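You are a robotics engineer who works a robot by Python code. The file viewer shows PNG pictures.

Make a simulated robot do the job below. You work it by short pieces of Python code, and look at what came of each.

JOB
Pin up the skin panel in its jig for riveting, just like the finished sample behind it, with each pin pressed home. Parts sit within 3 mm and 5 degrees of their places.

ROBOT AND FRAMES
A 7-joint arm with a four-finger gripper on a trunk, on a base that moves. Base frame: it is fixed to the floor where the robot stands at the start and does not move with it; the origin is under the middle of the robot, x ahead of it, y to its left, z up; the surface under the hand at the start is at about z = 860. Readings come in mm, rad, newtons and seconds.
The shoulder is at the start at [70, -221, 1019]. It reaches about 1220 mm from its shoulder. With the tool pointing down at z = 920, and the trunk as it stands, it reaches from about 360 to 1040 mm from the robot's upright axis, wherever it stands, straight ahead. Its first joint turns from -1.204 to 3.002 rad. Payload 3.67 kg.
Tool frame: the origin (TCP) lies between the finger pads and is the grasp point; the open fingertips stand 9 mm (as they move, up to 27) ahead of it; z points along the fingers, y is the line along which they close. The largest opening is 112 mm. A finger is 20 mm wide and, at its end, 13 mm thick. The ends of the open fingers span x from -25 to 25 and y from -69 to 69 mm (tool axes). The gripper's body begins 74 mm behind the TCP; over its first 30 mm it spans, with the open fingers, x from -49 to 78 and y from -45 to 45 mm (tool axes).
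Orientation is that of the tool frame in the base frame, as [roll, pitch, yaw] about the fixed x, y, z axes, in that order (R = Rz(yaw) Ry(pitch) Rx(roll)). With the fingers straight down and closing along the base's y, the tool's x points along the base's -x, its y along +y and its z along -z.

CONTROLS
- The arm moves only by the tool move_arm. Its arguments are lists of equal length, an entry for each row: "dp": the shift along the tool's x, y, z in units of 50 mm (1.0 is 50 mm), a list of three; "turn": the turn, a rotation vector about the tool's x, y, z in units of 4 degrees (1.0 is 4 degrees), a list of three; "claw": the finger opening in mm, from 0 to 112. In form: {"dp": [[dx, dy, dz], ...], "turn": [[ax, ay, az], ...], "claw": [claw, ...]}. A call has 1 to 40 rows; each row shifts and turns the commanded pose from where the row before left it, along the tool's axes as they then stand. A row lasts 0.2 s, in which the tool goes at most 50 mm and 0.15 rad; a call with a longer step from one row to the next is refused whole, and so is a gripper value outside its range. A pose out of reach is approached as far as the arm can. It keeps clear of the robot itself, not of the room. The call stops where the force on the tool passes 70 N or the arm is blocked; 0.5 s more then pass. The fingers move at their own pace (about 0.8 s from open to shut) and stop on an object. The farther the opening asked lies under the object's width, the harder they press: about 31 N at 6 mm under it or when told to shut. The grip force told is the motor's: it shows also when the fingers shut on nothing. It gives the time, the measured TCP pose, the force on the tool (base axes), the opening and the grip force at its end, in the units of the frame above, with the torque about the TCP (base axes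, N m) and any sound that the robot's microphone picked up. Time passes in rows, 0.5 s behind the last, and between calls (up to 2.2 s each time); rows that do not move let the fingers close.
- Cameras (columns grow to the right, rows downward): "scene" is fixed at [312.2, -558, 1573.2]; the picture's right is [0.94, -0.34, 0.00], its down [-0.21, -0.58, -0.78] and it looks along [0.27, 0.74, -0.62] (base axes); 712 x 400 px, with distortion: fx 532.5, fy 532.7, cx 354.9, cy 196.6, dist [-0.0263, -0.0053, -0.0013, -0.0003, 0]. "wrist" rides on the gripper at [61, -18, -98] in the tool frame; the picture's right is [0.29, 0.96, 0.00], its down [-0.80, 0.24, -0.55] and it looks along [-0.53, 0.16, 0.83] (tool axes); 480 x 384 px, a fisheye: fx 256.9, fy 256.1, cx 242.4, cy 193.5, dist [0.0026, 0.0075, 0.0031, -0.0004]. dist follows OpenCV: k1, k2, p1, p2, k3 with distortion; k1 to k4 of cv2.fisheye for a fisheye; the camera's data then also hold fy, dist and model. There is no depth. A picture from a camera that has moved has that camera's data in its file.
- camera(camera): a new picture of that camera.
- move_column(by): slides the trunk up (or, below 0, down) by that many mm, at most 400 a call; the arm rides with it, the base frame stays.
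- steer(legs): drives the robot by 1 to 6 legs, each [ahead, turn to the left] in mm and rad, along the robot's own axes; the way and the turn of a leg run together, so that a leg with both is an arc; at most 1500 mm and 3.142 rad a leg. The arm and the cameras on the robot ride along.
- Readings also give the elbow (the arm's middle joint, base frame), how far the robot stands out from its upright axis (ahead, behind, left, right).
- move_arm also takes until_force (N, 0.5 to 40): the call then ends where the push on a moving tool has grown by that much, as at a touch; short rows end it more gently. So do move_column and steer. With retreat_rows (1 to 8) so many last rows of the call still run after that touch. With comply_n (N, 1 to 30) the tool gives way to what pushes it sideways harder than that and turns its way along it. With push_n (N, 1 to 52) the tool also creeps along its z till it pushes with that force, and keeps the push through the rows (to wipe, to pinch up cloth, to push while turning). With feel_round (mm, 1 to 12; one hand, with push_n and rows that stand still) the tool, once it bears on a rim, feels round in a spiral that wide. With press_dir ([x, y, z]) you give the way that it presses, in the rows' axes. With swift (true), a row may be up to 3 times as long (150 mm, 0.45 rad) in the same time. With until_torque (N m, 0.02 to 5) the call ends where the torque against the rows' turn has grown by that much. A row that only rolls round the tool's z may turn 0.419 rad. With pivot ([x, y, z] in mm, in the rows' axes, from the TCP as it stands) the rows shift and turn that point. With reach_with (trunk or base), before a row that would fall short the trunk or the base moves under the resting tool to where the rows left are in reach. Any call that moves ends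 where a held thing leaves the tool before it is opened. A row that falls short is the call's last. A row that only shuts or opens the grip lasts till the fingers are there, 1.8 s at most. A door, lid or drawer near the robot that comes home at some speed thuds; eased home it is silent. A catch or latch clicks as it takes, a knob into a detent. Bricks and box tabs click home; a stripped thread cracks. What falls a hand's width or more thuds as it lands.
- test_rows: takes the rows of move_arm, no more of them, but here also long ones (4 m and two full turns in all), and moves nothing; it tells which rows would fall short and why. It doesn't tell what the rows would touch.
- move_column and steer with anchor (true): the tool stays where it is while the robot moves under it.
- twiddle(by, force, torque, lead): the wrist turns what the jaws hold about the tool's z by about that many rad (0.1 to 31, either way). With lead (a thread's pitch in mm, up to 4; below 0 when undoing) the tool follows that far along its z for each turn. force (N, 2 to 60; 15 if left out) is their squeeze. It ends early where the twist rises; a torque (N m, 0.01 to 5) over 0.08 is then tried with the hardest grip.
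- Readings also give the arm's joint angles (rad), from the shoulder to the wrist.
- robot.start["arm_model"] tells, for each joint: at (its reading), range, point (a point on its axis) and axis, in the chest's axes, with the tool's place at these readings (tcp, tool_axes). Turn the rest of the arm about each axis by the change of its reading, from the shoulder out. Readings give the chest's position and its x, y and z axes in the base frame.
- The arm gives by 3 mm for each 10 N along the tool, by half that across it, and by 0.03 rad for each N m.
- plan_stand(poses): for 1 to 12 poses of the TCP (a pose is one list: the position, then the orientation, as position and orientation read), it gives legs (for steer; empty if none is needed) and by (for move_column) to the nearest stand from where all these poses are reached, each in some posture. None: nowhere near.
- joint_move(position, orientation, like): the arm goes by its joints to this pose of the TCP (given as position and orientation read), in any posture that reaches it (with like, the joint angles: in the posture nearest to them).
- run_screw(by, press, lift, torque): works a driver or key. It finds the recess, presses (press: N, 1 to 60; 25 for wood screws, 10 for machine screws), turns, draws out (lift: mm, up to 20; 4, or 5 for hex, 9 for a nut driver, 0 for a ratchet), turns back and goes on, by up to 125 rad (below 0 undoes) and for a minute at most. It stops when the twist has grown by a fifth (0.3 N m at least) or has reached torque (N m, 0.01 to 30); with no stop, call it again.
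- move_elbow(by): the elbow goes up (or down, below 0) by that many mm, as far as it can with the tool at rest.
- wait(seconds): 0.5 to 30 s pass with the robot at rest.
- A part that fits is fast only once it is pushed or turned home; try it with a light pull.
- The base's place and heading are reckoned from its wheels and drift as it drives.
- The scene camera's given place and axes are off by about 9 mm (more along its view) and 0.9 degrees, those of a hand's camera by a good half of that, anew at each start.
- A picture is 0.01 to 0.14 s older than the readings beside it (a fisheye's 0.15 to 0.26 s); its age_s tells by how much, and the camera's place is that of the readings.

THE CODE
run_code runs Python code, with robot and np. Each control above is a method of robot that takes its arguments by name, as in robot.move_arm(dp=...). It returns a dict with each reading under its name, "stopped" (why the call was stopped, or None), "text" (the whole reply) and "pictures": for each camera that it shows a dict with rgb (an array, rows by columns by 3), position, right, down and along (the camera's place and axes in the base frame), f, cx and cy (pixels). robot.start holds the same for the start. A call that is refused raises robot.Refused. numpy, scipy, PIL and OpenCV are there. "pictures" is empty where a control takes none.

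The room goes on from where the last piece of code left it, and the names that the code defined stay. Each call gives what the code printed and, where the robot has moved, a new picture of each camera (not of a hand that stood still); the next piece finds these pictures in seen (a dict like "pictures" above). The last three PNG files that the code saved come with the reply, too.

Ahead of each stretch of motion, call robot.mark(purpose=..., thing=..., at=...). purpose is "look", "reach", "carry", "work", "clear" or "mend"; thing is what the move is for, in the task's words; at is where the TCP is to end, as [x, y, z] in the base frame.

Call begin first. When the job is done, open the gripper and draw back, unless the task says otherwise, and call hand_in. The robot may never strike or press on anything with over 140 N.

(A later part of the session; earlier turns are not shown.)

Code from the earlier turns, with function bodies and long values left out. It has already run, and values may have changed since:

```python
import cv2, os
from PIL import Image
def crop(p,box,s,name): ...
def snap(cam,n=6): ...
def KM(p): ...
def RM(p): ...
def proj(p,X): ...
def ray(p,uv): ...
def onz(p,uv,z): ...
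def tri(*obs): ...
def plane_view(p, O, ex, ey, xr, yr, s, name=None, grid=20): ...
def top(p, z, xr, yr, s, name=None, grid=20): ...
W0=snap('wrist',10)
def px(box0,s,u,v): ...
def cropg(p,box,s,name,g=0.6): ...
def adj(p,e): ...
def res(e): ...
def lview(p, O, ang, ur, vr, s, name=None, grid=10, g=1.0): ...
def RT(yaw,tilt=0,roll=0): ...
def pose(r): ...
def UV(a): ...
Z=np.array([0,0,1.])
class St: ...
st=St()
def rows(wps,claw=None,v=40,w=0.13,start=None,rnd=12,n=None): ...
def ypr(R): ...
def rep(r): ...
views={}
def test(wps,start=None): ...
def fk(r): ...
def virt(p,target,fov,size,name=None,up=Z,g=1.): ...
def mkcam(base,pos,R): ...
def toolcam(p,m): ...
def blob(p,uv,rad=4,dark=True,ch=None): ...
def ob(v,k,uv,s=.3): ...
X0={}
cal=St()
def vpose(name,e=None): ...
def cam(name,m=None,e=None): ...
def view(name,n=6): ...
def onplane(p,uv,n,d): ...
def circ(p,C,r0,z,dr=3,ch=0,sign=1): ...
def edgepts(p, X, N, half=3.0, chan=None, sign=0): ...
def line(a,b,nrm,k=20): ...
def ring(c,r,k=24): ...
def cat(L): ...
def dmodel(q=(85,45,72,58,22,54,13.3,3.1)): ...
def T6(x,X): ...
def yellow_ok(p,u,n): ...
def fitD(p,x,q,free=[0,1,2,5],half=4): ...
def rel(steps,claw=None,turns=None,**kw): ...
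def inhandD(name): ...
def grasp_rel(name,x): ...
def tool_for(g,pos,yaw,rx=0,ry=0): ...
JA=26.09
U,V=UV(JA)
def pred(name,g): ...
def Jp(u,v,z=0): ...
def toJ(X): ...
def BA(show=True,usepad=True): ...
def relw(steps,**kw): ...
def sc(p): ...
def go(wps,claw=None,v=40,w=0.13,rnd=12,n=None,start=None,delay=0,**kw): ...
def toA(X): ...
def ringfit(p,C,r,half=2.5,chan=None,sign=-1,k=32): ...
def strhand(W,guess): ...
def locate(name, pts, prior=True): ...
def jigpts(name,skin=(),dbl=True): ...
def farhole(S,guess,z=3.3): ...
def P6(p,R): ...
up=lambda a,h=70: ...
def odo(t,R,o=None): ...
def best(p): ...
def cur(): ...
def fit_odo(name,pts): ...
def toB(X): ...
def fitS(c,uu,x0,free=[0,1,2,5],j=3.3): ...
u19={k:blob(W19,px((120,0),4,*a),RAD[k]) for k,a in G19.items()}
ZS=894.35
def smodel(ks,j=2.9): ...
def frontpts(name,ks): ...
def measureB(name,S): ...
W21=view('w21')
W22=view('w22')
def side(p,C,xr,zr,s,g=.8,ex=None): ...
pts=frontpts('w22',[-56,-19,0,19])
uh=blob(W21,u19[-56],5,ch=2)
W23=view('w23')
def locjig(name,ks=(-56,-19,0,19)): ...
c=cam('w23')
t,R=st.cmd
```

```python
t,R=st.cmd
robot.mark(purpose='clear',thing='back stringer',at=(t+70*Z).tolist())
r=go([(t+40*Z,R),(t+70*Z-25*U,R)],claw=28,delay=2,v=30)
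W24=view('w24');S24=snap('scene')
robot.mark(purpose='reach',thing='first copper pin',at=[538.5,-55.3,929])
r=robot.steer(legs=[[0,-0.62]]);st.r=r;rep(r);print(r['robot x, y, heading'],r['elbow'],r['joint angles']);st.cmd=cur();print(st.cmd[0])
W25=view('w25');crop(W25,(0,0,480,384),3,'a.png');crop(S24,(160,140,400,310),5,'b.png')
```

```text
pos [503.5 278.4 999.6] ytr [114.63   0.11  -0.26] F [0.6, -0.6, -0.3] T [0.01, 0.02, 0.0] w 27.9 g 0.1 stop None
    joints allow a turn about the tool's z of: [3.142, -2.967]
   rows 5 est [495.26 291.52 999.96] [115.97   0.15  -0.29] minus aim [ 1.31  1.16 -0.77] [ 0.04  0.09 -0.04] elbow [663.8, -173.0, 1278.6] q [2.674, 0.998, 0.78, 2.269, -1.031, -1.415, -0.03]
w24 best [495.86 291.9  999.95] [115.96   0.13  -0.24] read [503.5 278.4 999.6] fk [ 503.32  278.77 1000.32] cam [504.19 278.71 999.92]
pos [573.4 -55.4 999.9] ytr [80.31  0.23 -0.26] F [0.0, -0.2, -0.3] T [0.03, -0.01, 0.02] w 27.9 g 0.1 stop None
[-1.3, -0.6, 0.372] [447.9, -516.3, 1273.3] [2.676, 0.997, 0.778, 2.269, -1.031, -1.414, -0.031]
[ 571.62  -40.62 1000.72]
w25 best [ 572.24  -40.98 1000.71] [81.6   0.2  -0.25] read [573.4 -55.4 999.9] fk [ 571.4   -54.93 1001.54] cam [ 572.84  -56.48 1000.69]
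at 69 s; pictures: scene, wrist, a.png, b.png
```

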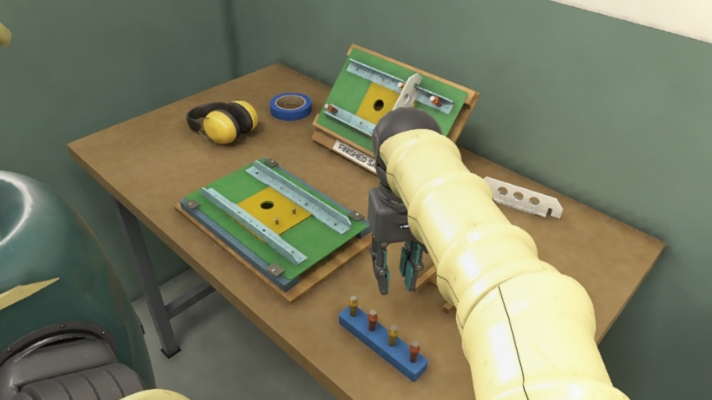

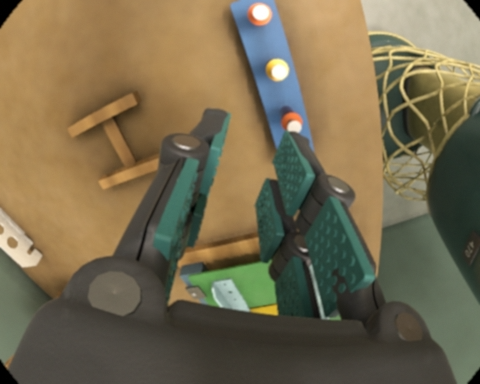

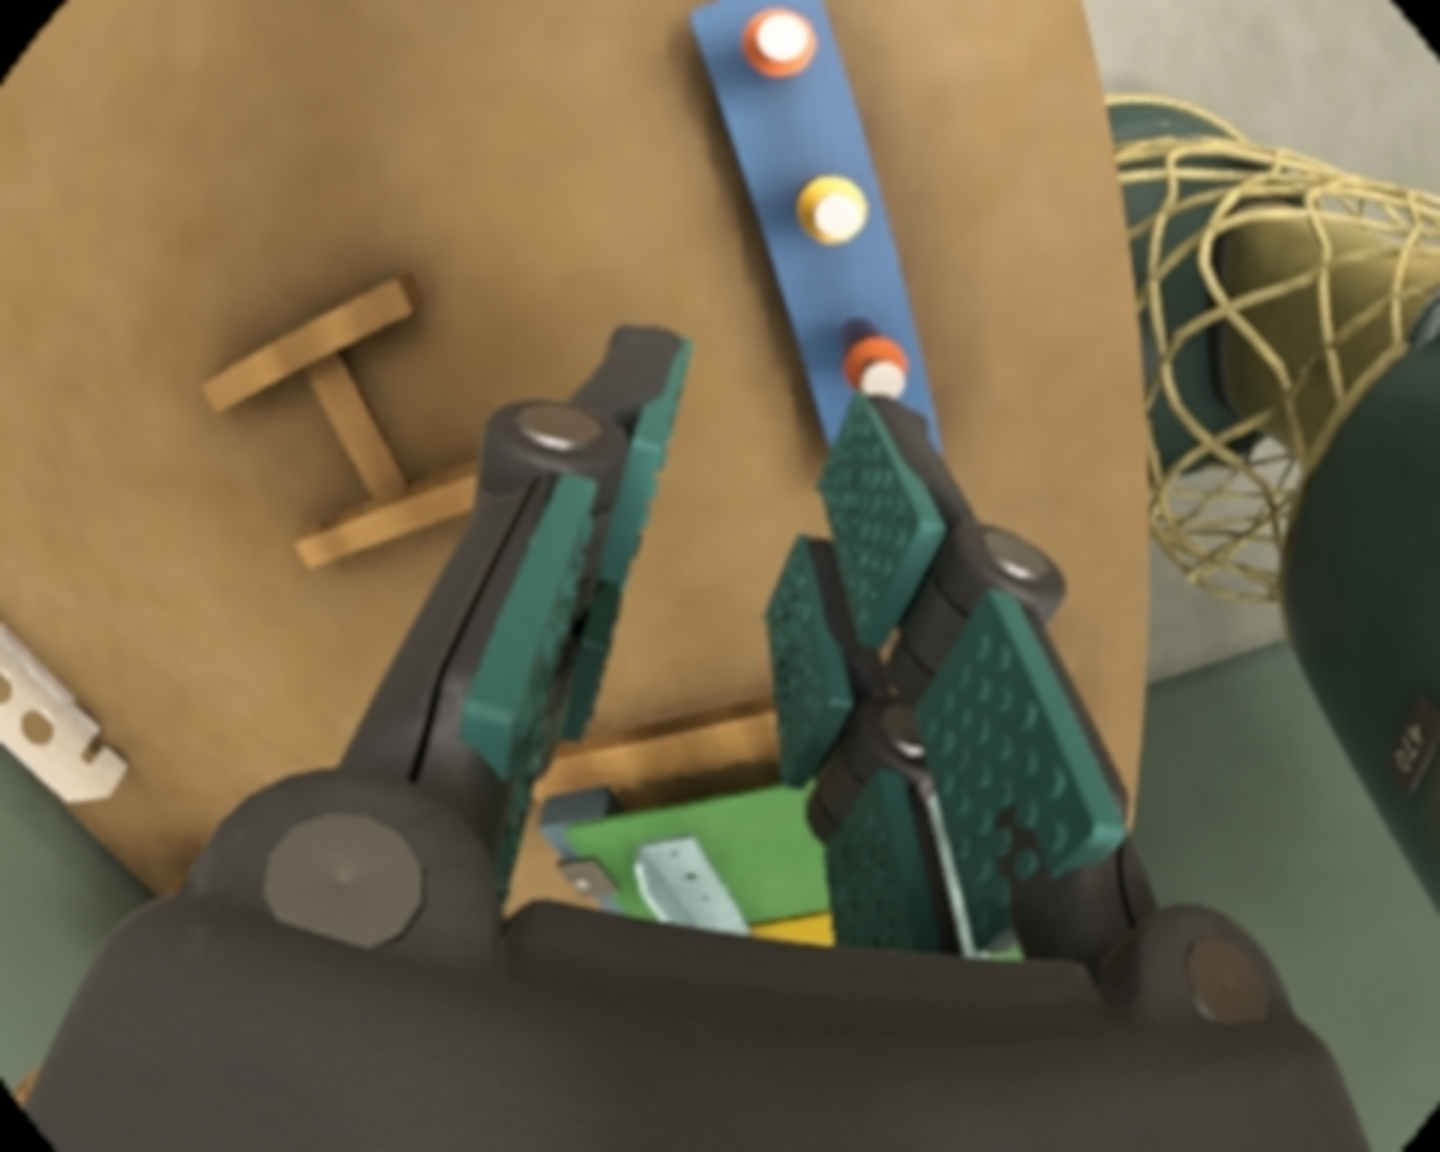

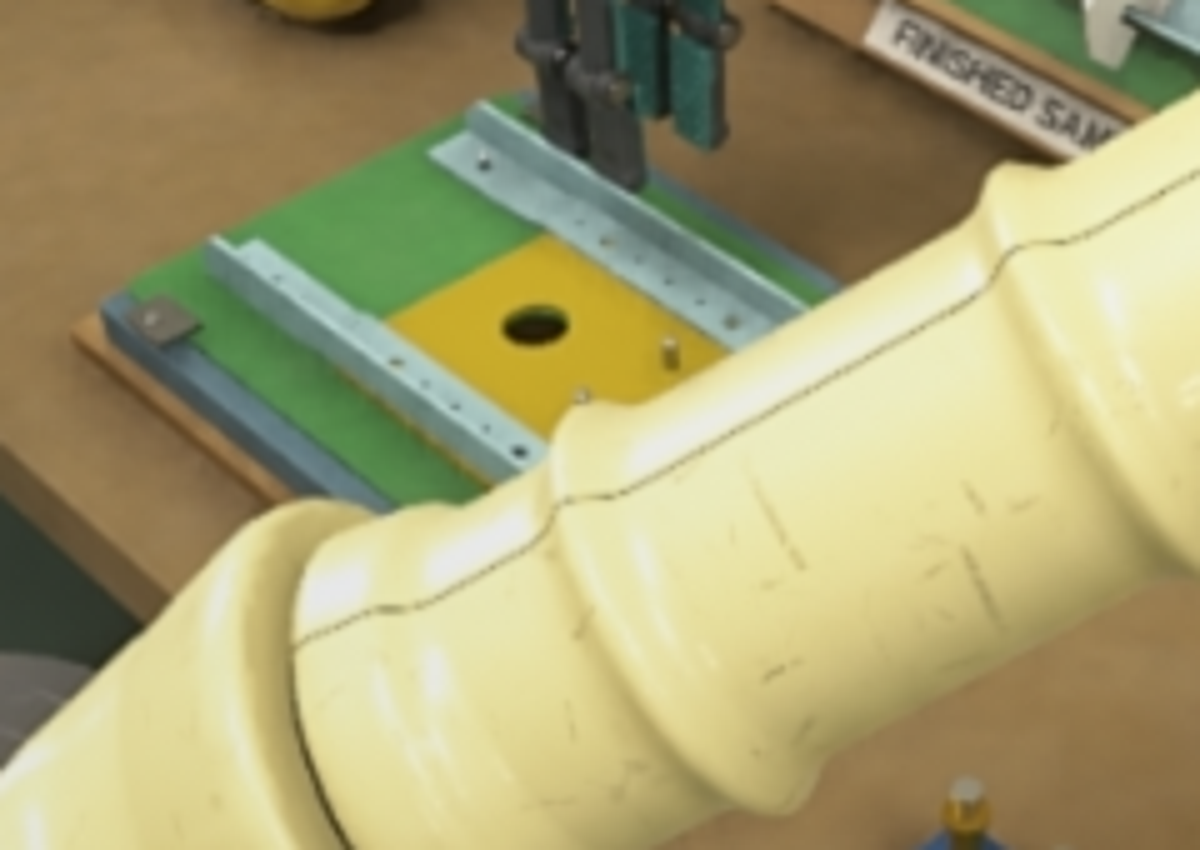

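```python
pts=[(X0[k],blob(W25,px((0,0),3,*a),9.5,dark=False,ch=2),.5) for k,a in(('pin4',(780,37)),('pin3',(836,216)),('pin2',(883,381)))]
pts+=[(X0['jhF1']+3*Z,blob(W25,px((0,0),3,691,877),3),.5),(X0['clampFR'],px((0,0),3,583,884),.8),(X0['ribh1'],px((0,0),3,37,728),.7)]
fit_odo('w25',pts)
c=cam('w25')
for k,p in zip(('pin4','pin3','pin2'),pts): print(k,onz(c,p[1],922.5),X0[k])
RP=RT(JA+90);GP=np.r_[onz(c,pts[2][1],922.5)[:2],929.5]
st.cmd=vpose('w25')
test([(GP+35*Z,RP),(GP,RP),(GP+60*Z,RP),(Jp(54,-139.6,90),RP),(Jp(54,-139.6,50),RP),(X0['pin4']+60*Z,RP),(X0['pin4']+7*Z,RP),(Jp(-54,100,90),RP),(Jp(-54,100,50),RP)])
r=go([(GP+36*Z,RP)],claw=26,v=30)
W26=view('w26');crop(W26,(120,0,400,330),4,'a.png')
```

```text
odo [0.07 1.39 0.64] [ 0.03 -0.01  0.28] res [0.78 0.03 1.26 1.05 0.91 0.49]
pin4 [ 575.57 -130.51  922.5 ] [ 575.7  -131.04  922.29]
pin3 [557.41 -93.41 922.5 ] [557.41 -93.44 922.53]
pin2 [538.62 -56.31 922.5 ] [538.58 -55.36 922.57]
every row is in reach
pos [538.4 -63.  964.1] ytr [115.54  -0.    -0.03] F [0.7, 0.2, 0.0] T [0.02, 0.01, 0.0] w 24.8 g 0.0 stop None
    joints allow a turn about the tool's z of: [3.665, -2.443]
   rows 7 est [537.83 -55.74 964.37] [116.17   0.01  -0.06] minus aim [-0.8   0.56 -1.13] [-0.02  0.06  0.08] elbow [457.7, -534.5, 1240.8] q [2.611, 1.066, 0.831, 2.379, -1.103, -1.419, -0.546]
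w26 best [538.19 -55.62 964.62] [116.13   0.01  -0.04] read [538.4 -63.  964.1] fk [535.77 -63.25 964.64] cam [537.65 -63.25 965.12]
at 71 s; pictures: scene, wrist, a.png
```

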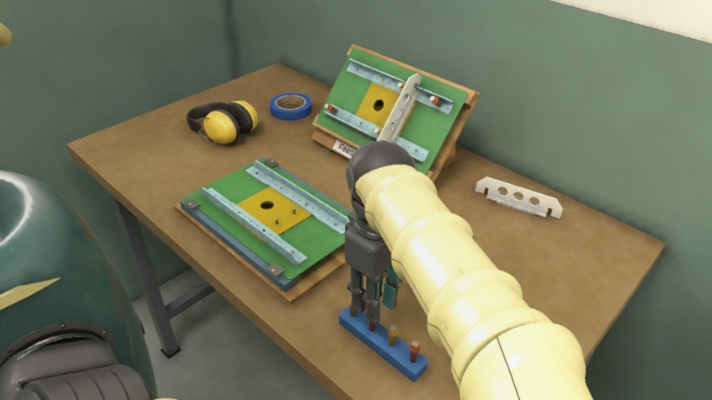

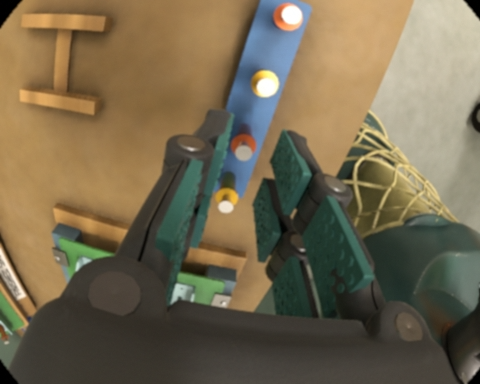

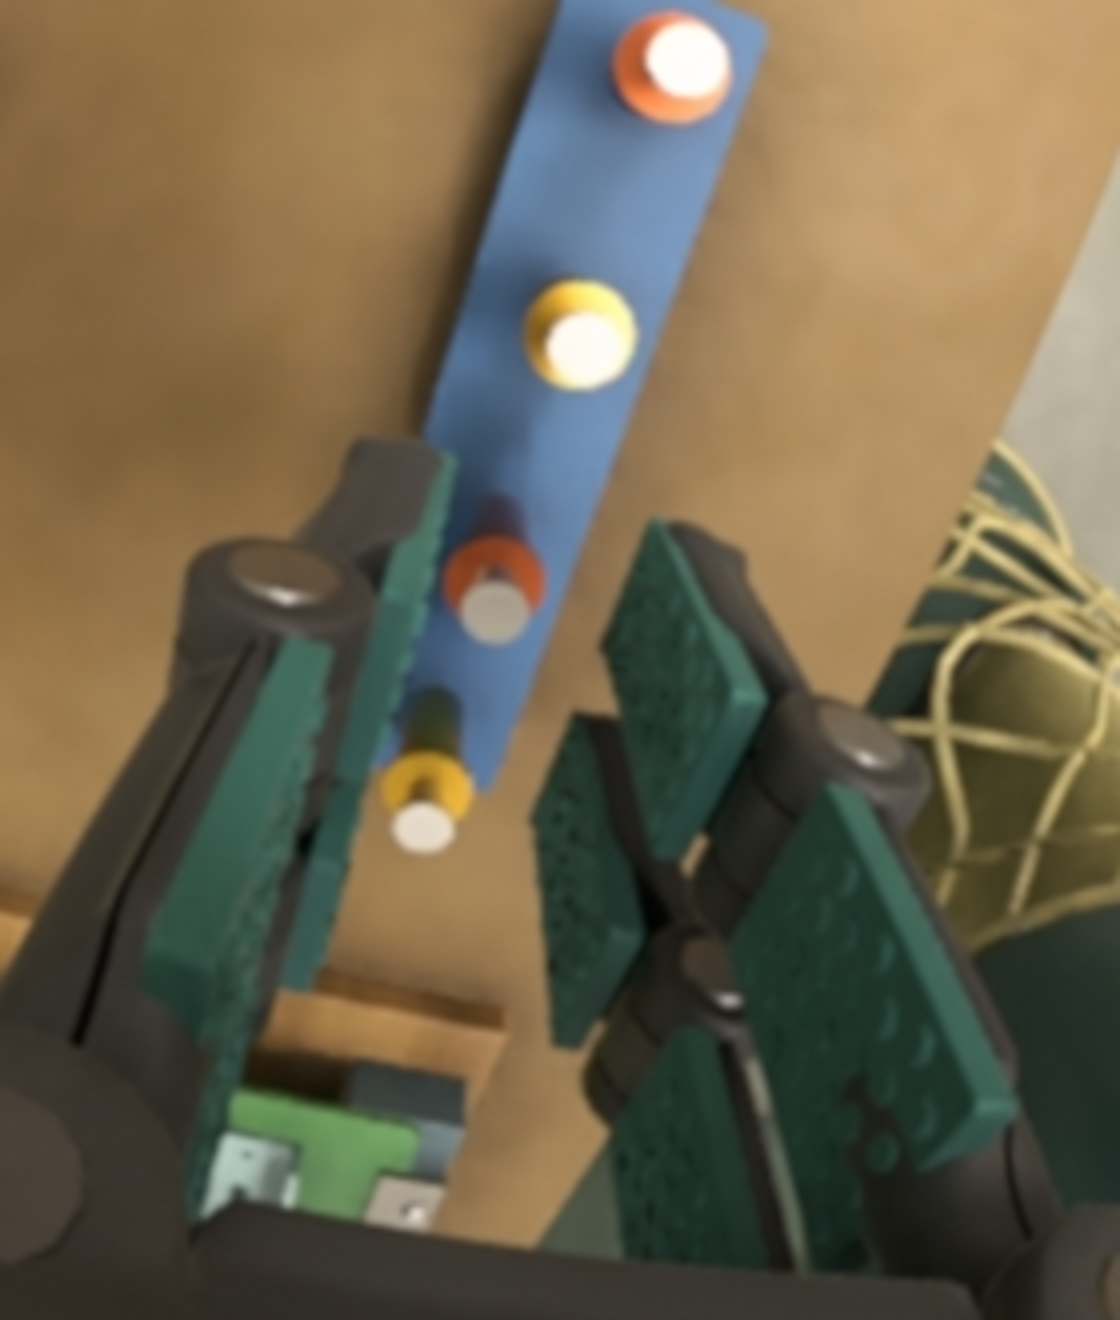

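```python
def disc(p,C,r,chan=[0,0,1],half=3,sign=1): return ringfit(p,C,r,half,chan,sign)
c=cam('w26');t,R=vpose('w26')
caps={}
for k in('pin1','pin2','pin3','pin4'):
    C,rr,e=disc(c,np.r_[X0[k][:2],922.5],5.5);caps[k]=C;print(k,C,rr,e,'tool',R.T@(C-t))
for k,ch in(('pin4',[1,0,-1]),('pin3',[1,0,-1])): print('collar',disc(c,np.r_[X0[k][:2],911.3],8.2,ch,2))
```

```text
pin1 [519.2  -16.99 922.5 ] 5.118895839208982 0.07520022363976658 tool [-43.04   0.    42.13]
pin2 [537.88 -54.36 922.5 ] 5.072213722390241 0.10324265300518952 tool [-1.26 -0.31 42.12]
pin3 [556.17 -91.53 922.5 ] 5.175516392957595 0.17790794727570802 tool [40.16 -0.35 42.11]
pin4 [ 576.02 -130.53  922.5 ] 6.358301288245625 1.2801562431037814 tool [83.92 -1.   42.11]
collar (array([ 574.69, -129.17,  911.3 ]), np.float64(8.186384104451923), np.float64(0.14444461306726186))
collar (array([555.98, -91.67, 911.3 ]), np.float64(8.220383902339782), np.float64(0.1623029378152246))
at 71 s; pictures: none, as the robot has not moved
```

```python
r=rel([[-.5,-.1,5],[-.5,-.1,12],[0,0,12],[0,0,5.4]])
r=rel([[0,0,0]],claw=0)
W27=view('w27');S27=snap('scene');crop(W27,(160,60,340,260),6,'a.png');crop(S27,(325,270,435,385),9,'b.png')
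```

```text
pos [536.4 -61.5 928.1] ytr [115.48  -0.    -0.09] F [-0.6, -0.1, 0.8] T [0.02, 0.0, -0.04] w 24.8 g 0.0 stop None
    joints allow a turn about the tool's z of: [3.84, -2.443]
   est [536.86 -54.14 928.66] [116.06   0.02  -0.08]
pos [536.7 -61.8 928. ] ytr [115.48  -0.    -0.09] F [-0.2, -0.3, -1.3] T [0.0, -0.01, 0.04] w 11.6 g 31.1 stop None
    mean force: [0.31, -0.05, 0.2]
    joints allow a turn about the tool's z of: [3.84, -2.443]
   est [537.05 -54.43 928.6 ] [116.09   0.07  -0.08]
w27 best [537.6 -54.9 928.8] [116.07   0.07  -0.05] read [536.7 -61.8 928. ] fk [535.95 -61.8  929.21] cam [537.44 -63.73 929.19]
at 73 s; pictures: scene, wrist, a.png, b.png
```

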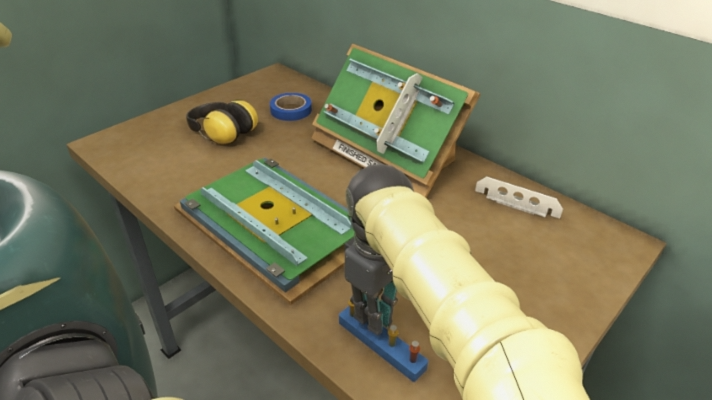

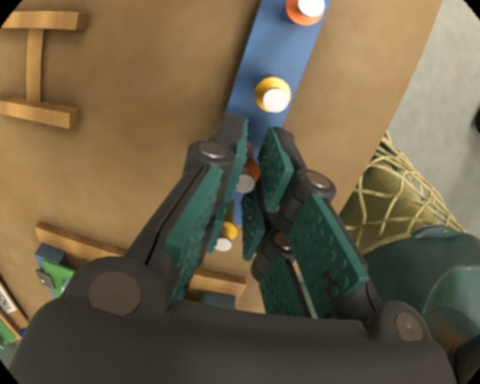

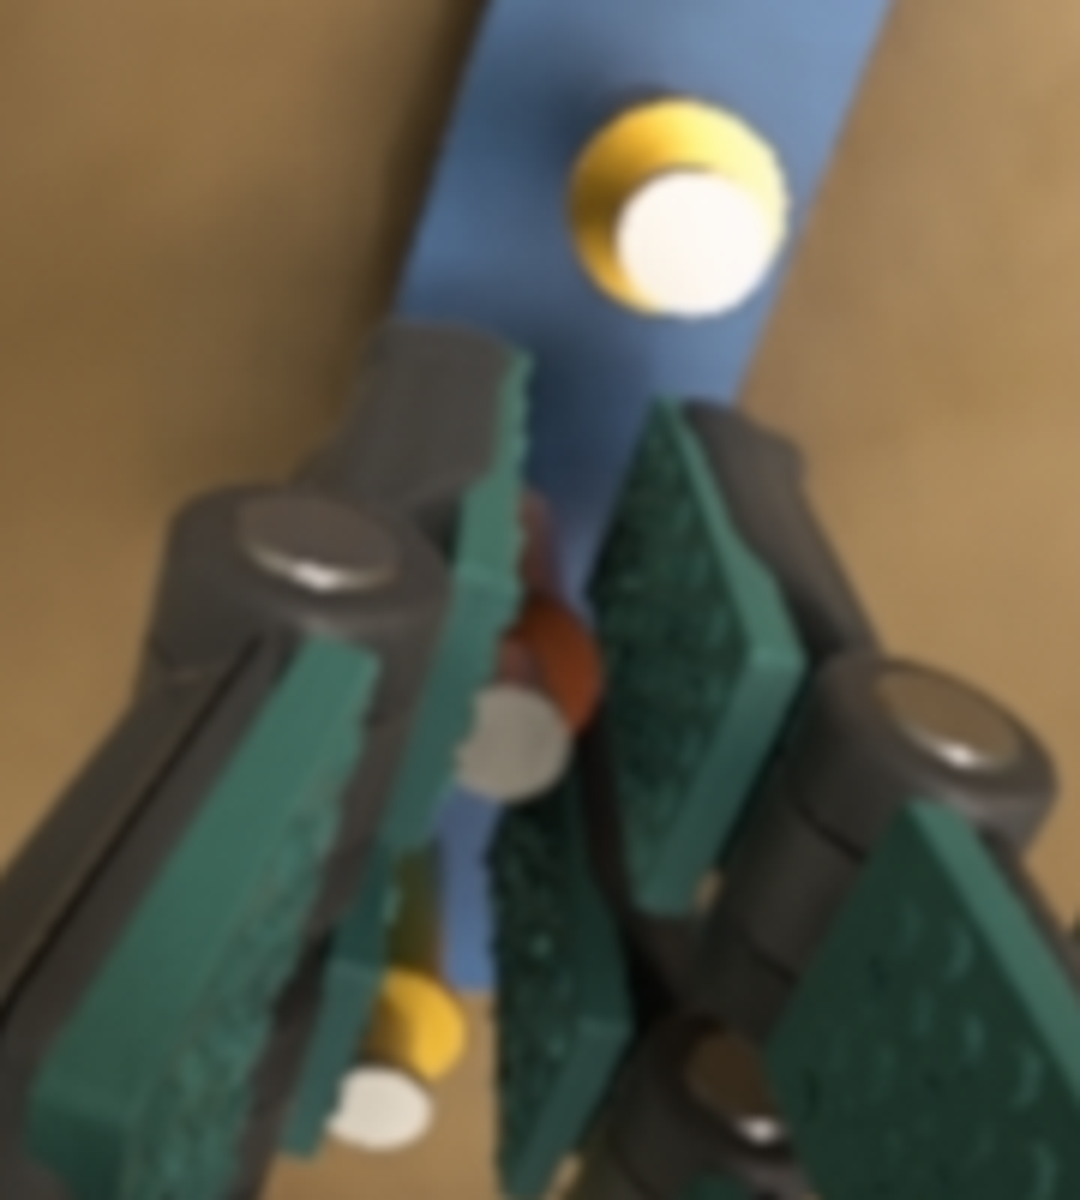

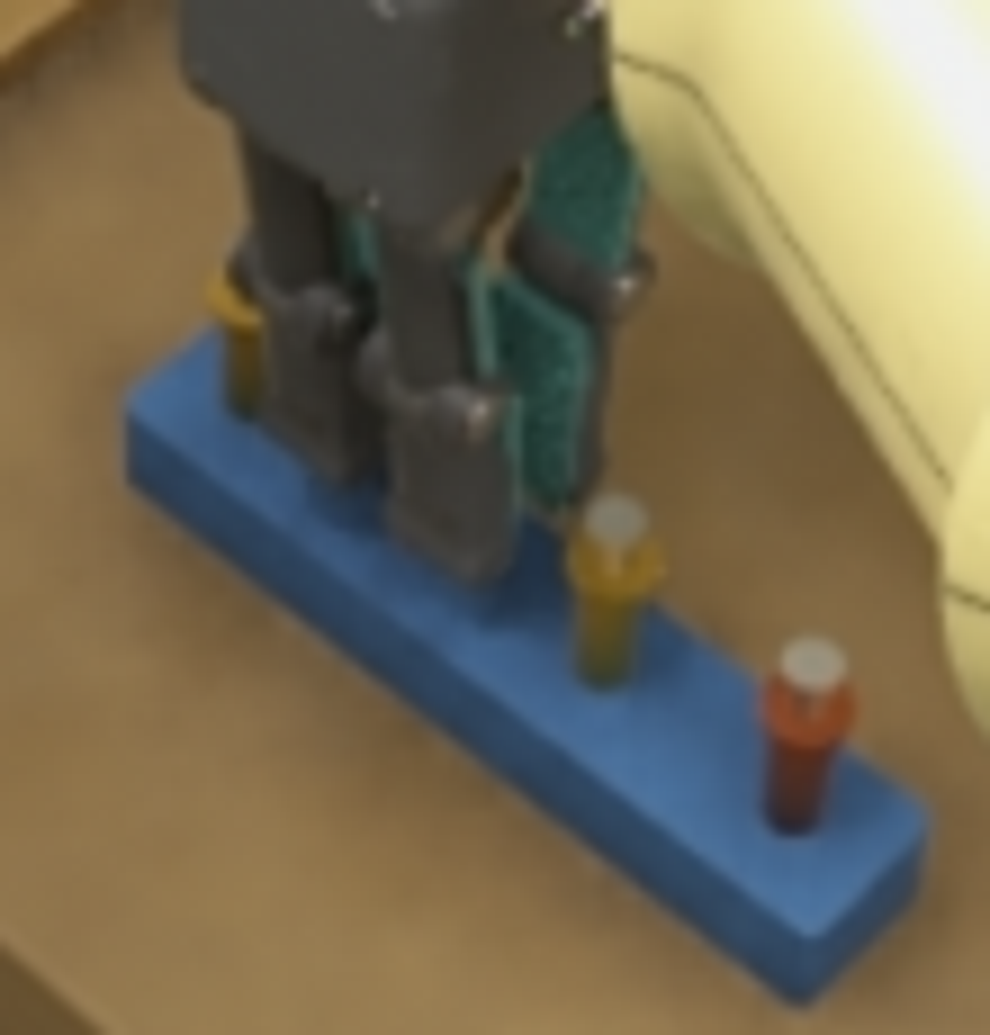

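```python
t,R=st.cmd;zg=t[2]
F1=Jp(54.25,-139.6,3)
robot.mark(purpose='carry',thing='first copper pin',at=(F1+46.6*Z).tolist())
r=go([(t+74*Z,RP),(F1+106*Z+2*U,RP)],v=30,rnd=12)
W28=view('w28');S28=snap('scene',10);crop(W28,(0,0,480,384),3,'a.png');crop(S28,(270,150,380,260),10,'b.png')
```

```text
pos [ 565.1  181.5 1005.4] ytr [115.48  -0.    -0.09] F [-0.5, -0.2, -0.1] T [0.01, 0.02, 0.01] w 11.6 g 29.7 stop None
    joints allow a turn about the tool's z of: [4.363, -2.793]
   rows 13 est [ 561.8   189.22 1005.91] [116.07   0.02  -0.1 ] minus aim [2.35 1.74 2.56] [-0.03  0.1  -0.02] elbow [529.7, -278.5, 1356.1] q [2.421, 0.524, 1.018, 2.028, -0.923, -1.255, -0.452]
w28 best [ 562.03  189.29 1005.92] [116.05   0.01  -0.08] read [ 565.1  181.5 1005.4] fk [ 562.49  181.62 1006.43] cam [ 563.94  181.28 1005.94]
at 76 s; pictures: scene, wrist, a.png, b.png
```

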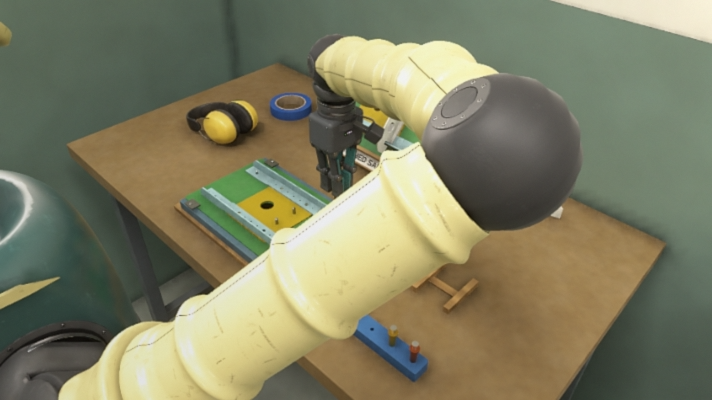

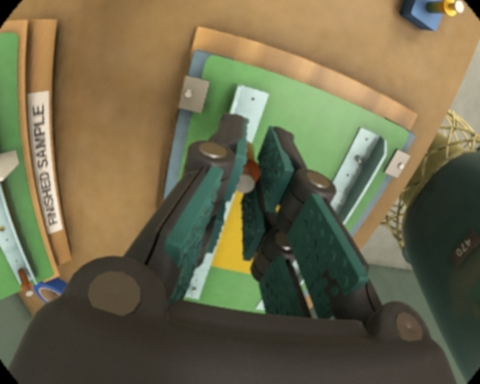

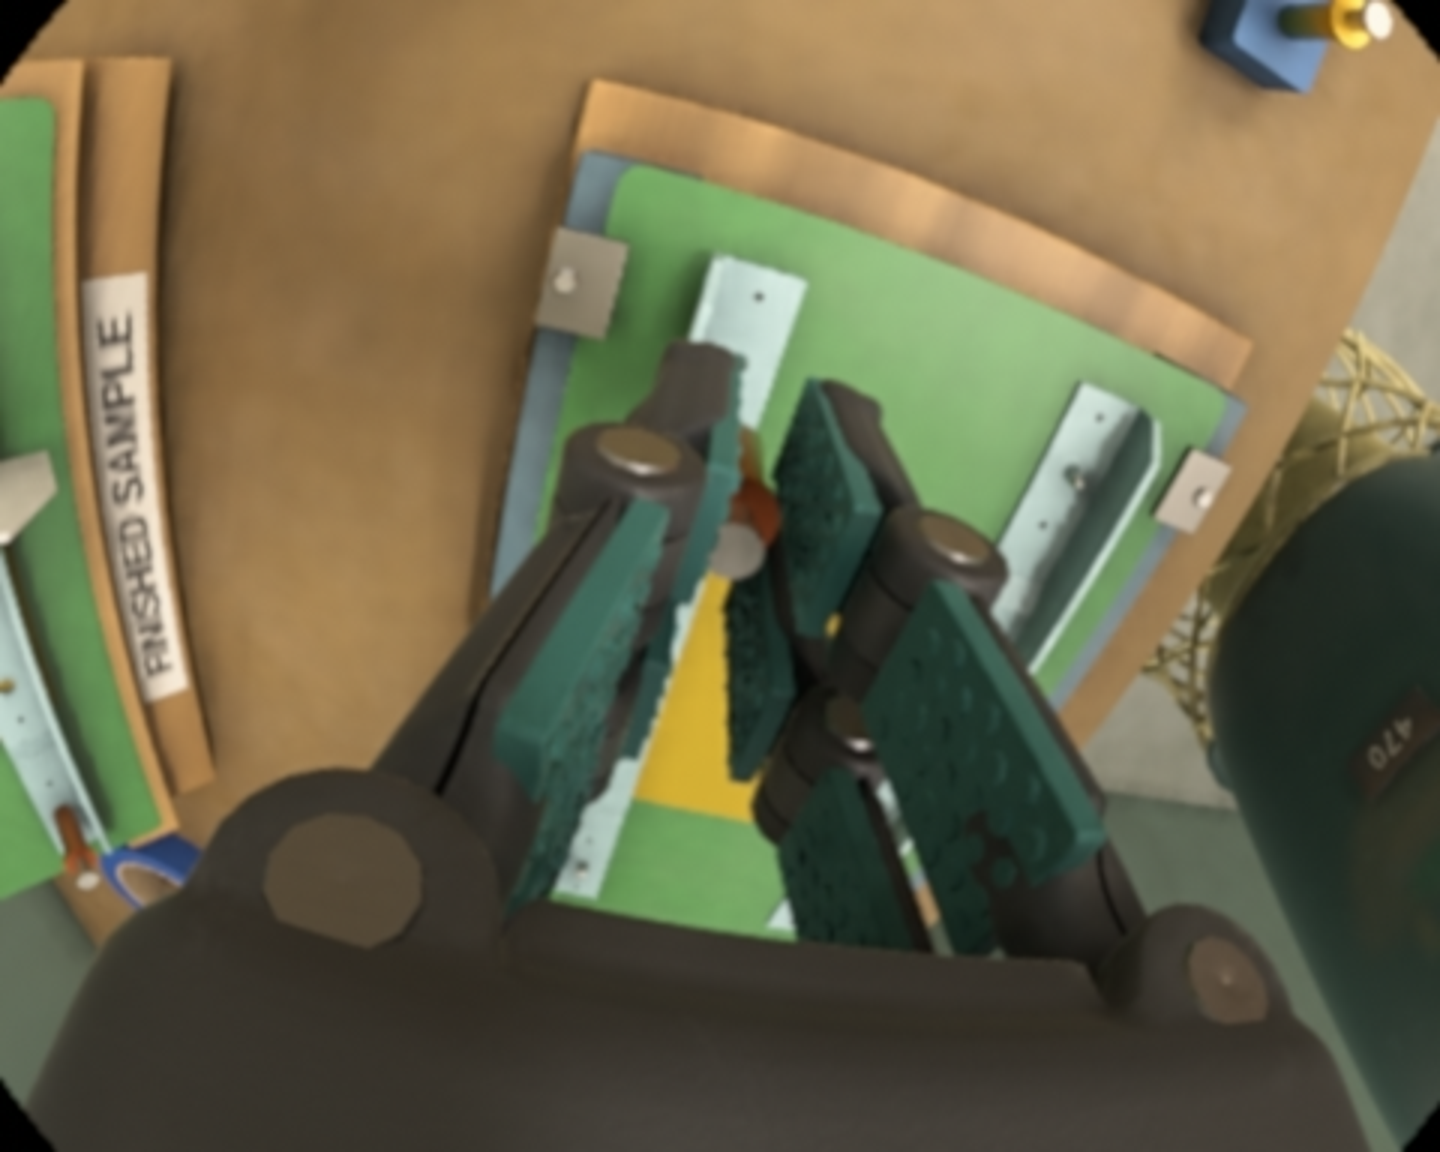

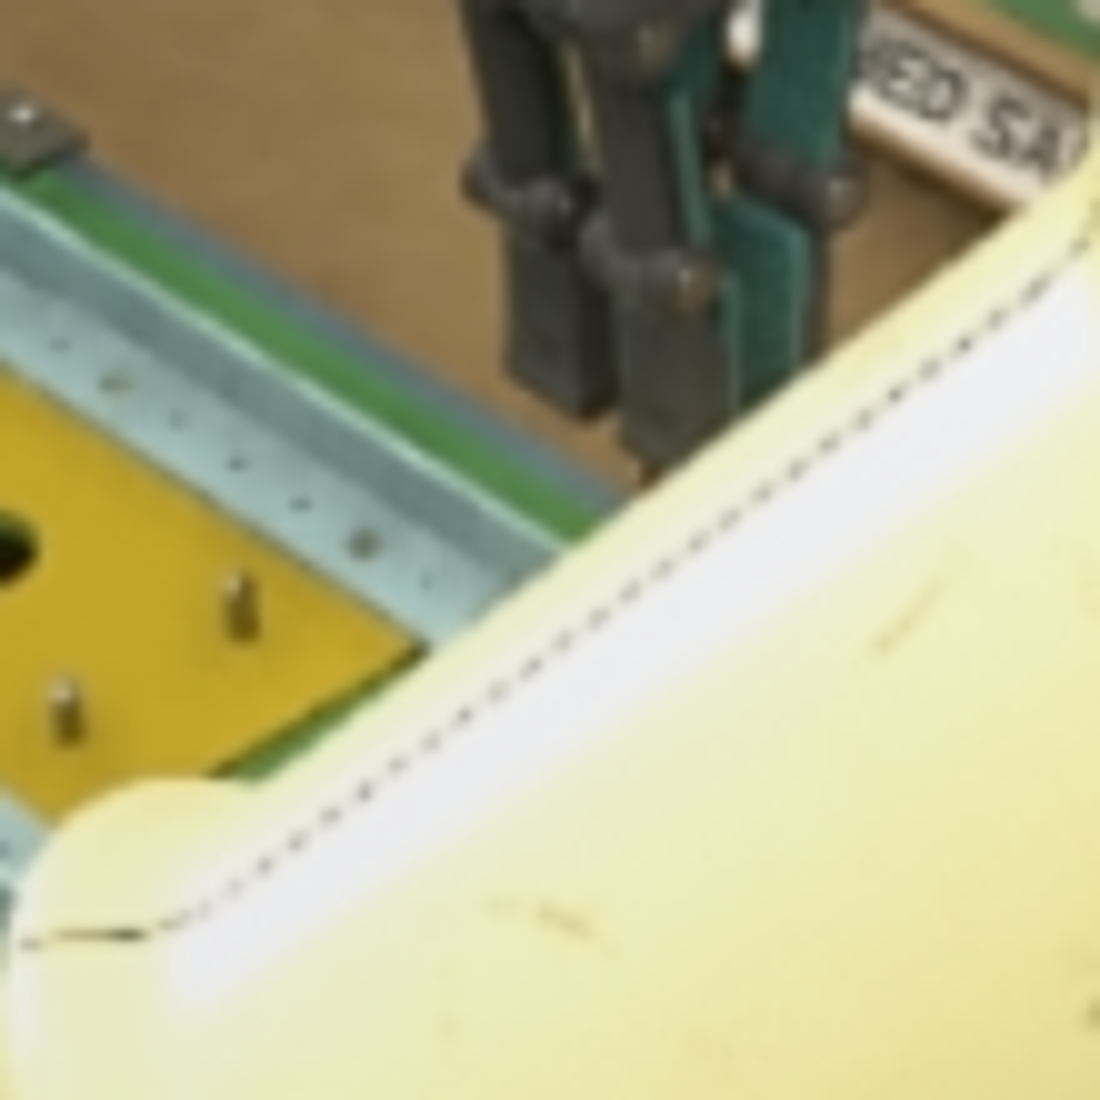

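```python
xA=np.r_[Jp(-54.2,-19.6,3),0,0,JA+90];xF=np.r_[Jp(54.3,-19.6,3),0,0,JA+90]
def spt(name,x,k,rad=3,wide=5,uv=None):
    X=T6(x,smodel([k]))[0];W=views[name];return (X,blob(W,blob(W,proj(cam(name),X) if uv is None else uv,wide),rad),.3)
pts=[spt('w28',xF,-139.8,uv=px((0,0),3,759,297)),spt('w28',xA,-139.8,wide=3,uv=px((0,0),3,1099,417)),spt('w28',xA,-100,wide=3,uv=px((0,0),3,1043,525)),spt('w28',xF,100,2.5,2.5,uv=px((0,0),3,590,838))]
print([toJ(onz(cam('w28'),p[1],p[0][2])) for p in pts])
fit_odo('w28',pts);print(toJ(vpose('w28')[0]))
def pinview(W,z,x0=0,s=25,half=11):
    tc=toolcam(W,cal.m);im=plane_view(tc,[x0,0,z],[0,1,0],[-1,0,0],(-half,half),(-half,half),s);return (255*(im/255.)**.6).astype(np.uint8)
def pinsheet(W,zc,x0=0,name='a.png'):
    L=[]
    for z,rr in((zc,5.15),(zc+11.3,8.2),(zc+40.5,5.5)):
        im=pinview(W,z,x0,20);cv2.circle(im,(220,220),int(rr*20),(255,255,255),1);cv2.circle(im,(220,220),2,(255,255,255),1);L.append(im)
    return np.hstack(L)
Image.fromarray(np.vstack([pinsheet(W27,6.5),pinsheet(W28,6.5)])).save('a.png')
```

```text
[array([  57.59, -157.08,    3.  ]), array([ -52.11, -157.98,    3.  ]), array([ -52.22, -117.78,    3.  ]), array([56.51, 85.1 ,  3.  ])]
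odo [-3.    1.16  0.36] [-0.05 -0.   -1.7 ] res [0.18 0.32 0.09 0.25]
[  56.05 -140.83  109.87]
at 76 s; pictures: a.png
```

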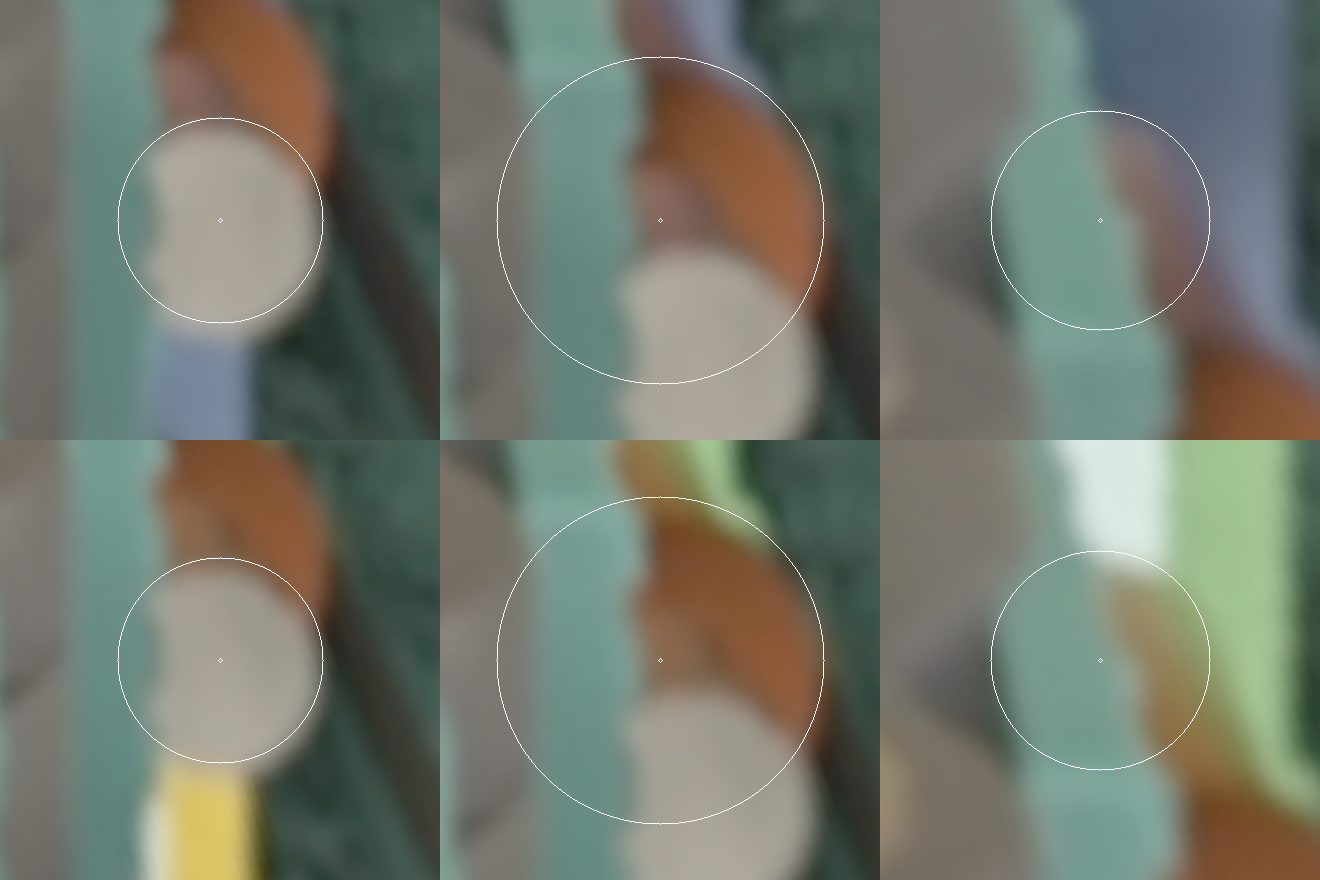

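```python
t,R=vpose('w28');d=Jp(54.35,-139.6,72)-t
r=relw([d*[.5,.5,.15],d*[.5,.5,.35],d*[0,0,.35],d*[0,0,.15]])
W29=view('w29')
cal.v['w29']=np.r_[0,0,-1.7,0,0,0]
pts=[spt('w29',xF,-139.8),spt('w29',xA,-139.8,wide=3),spt('w29',xA,-100,wide=3)]
t,R=locate('w29',pts);print(toJ(t),ypr(R),'tip',toJ(t+60*R[:,2]))
crop(W29,(200,40,440,240),5,'a.png')
```

```text
pos [561.1 181.3 967.2] ytr [115.48  -0.    -0.09] F [0.1, 0.2, 0.9] T [-0.02, 0.02, 0.04] w 11.6 g 30.7 stop None
    joints allow a turn about the tool's z of: [4.363, -2.793]
   est [556.25 185.67 967.68] [115.79   0.03  -0.12]
w29 best [556.64 185.48 967.37] [115.77   0.01  -0.09] read [561.1 181.3 967.2] fk [559.68 180.74 968.16] cam [561.26 180.19 966.74]
w29 corr [0.76 1.62 1.87] [ 0.    0.01 -0.02] res [0.33 0.26 0.21]
[  54.23 -139.04   74.89] [115.76   0.02  -0.1 ] tip [  54.12 -139.02   14.89]
at 77 s; pictures: scene, wrist, a.png
```

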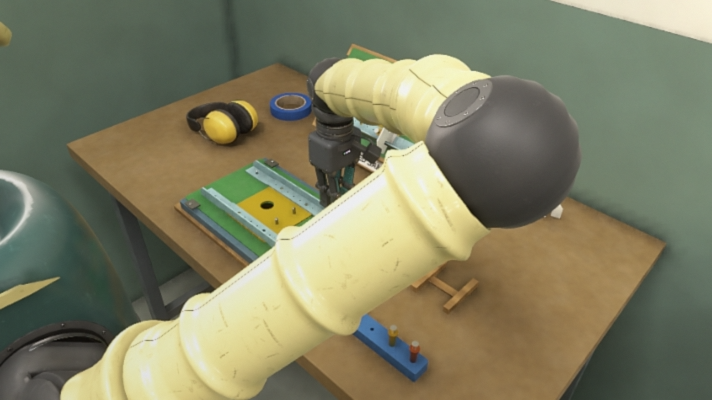

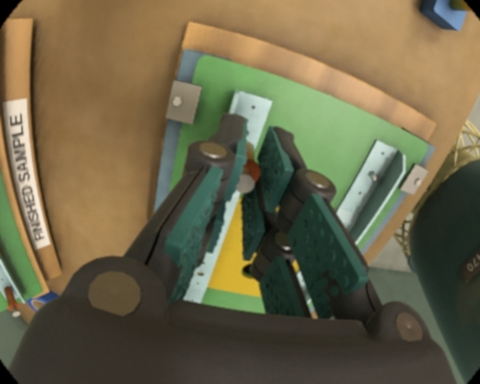

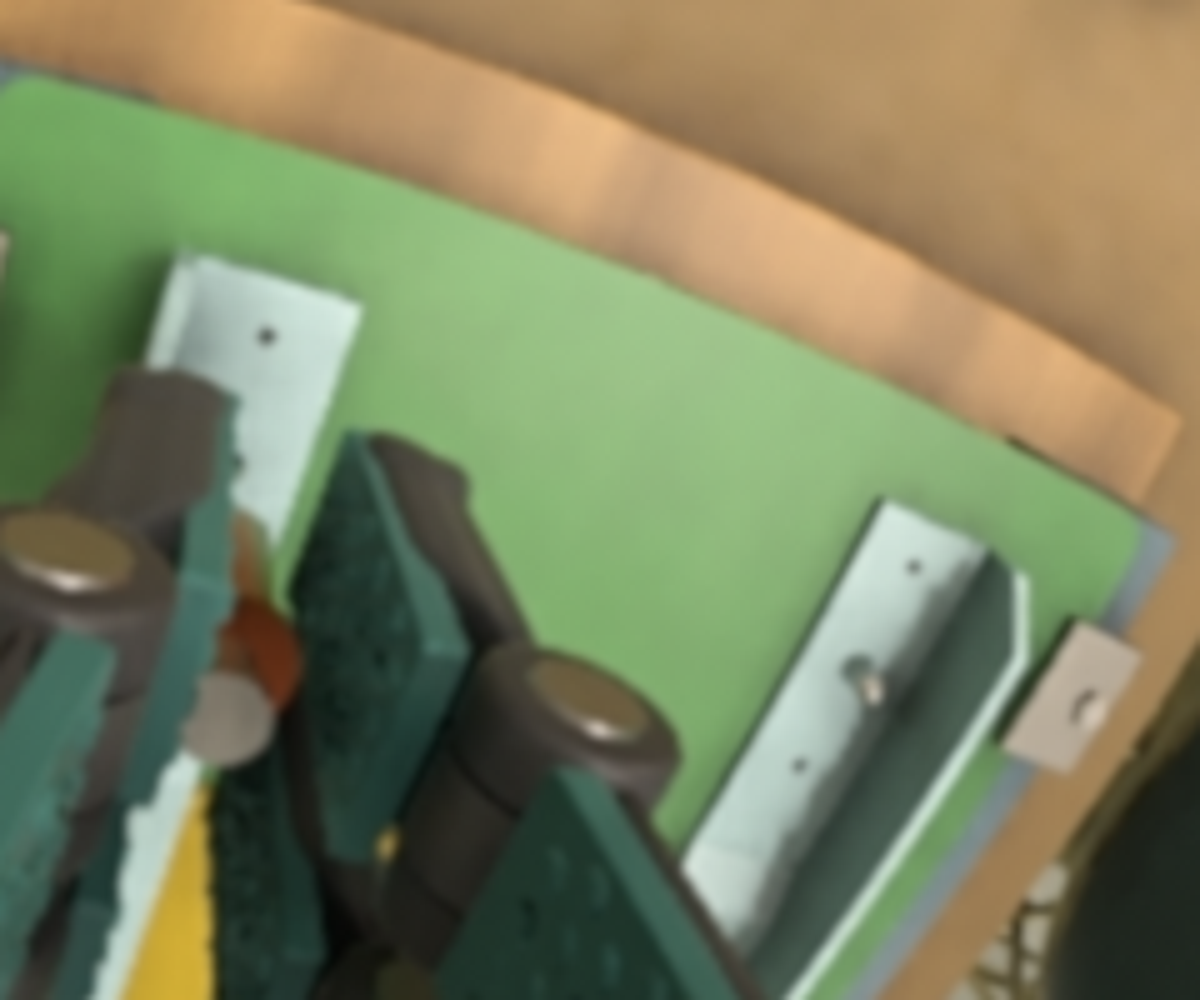

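```python
r=relw([.2*U-.4*V-2*Z]+[-2*Z]*12,until_force=6)
print(toJ(st.cmd[0]))
W30=view('w30')
pts=[spt('w30',xF,-139.8),spt('w30',xA,-139.8,wide=4),spt('w30',xA,-100,wide=4)]
t,R=locate('w30',pts);print(toJ(t),ypr(R),'tip',toJ(t+60*R[:,2]))
crop(W30,(200,60,320,220),7,'a.png');Image.fromarray(np.vstack([pinsheet(W29,4.8),pinsheet(W30,4.8)])).save('b.png')
```

```text
pos [561.3 181.4 949.5] ytr [115.48   0.11  -0.09] F [-0.9, 0.6, -0.6] T [0.06, 0.03, 0.02] w 11.6 g 30.6 stop stopped in row 11: the force on the tool changed by as much as was asked; the commanded pose now lies on the row's line, as far along as the tool got
    joints allow a turn about the tool's z of: [4.363, -2.793]
    stopped in row 11: the force on the tool changed by as much as was asked; the commanded pose now lies on the row's line, as far along as the tool got
   est [556.92 186.08 949.35] [115.76   0.14  -0.12]
[  53.35 -139.75   55.  ]
w30 best [556.81 185.91 949.96] [115.75   0.13  -0.12] read [561.3 181.4 949.5] fk [560.82 181.46 949.2 ] cam [560.45 180.66 951.18]
w30 corr [ 1.51  1.46 -0.67] [ 0.01 -0.01  0.01] res [0.16 0.1  0.19]
[  55.18 -139.21   54.94] [115.76   0.13  -0.1 ] tip [  55.08 -139.07   -5.06]
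at 79 s; pictures: scene, wrist, a.png, b.png
```

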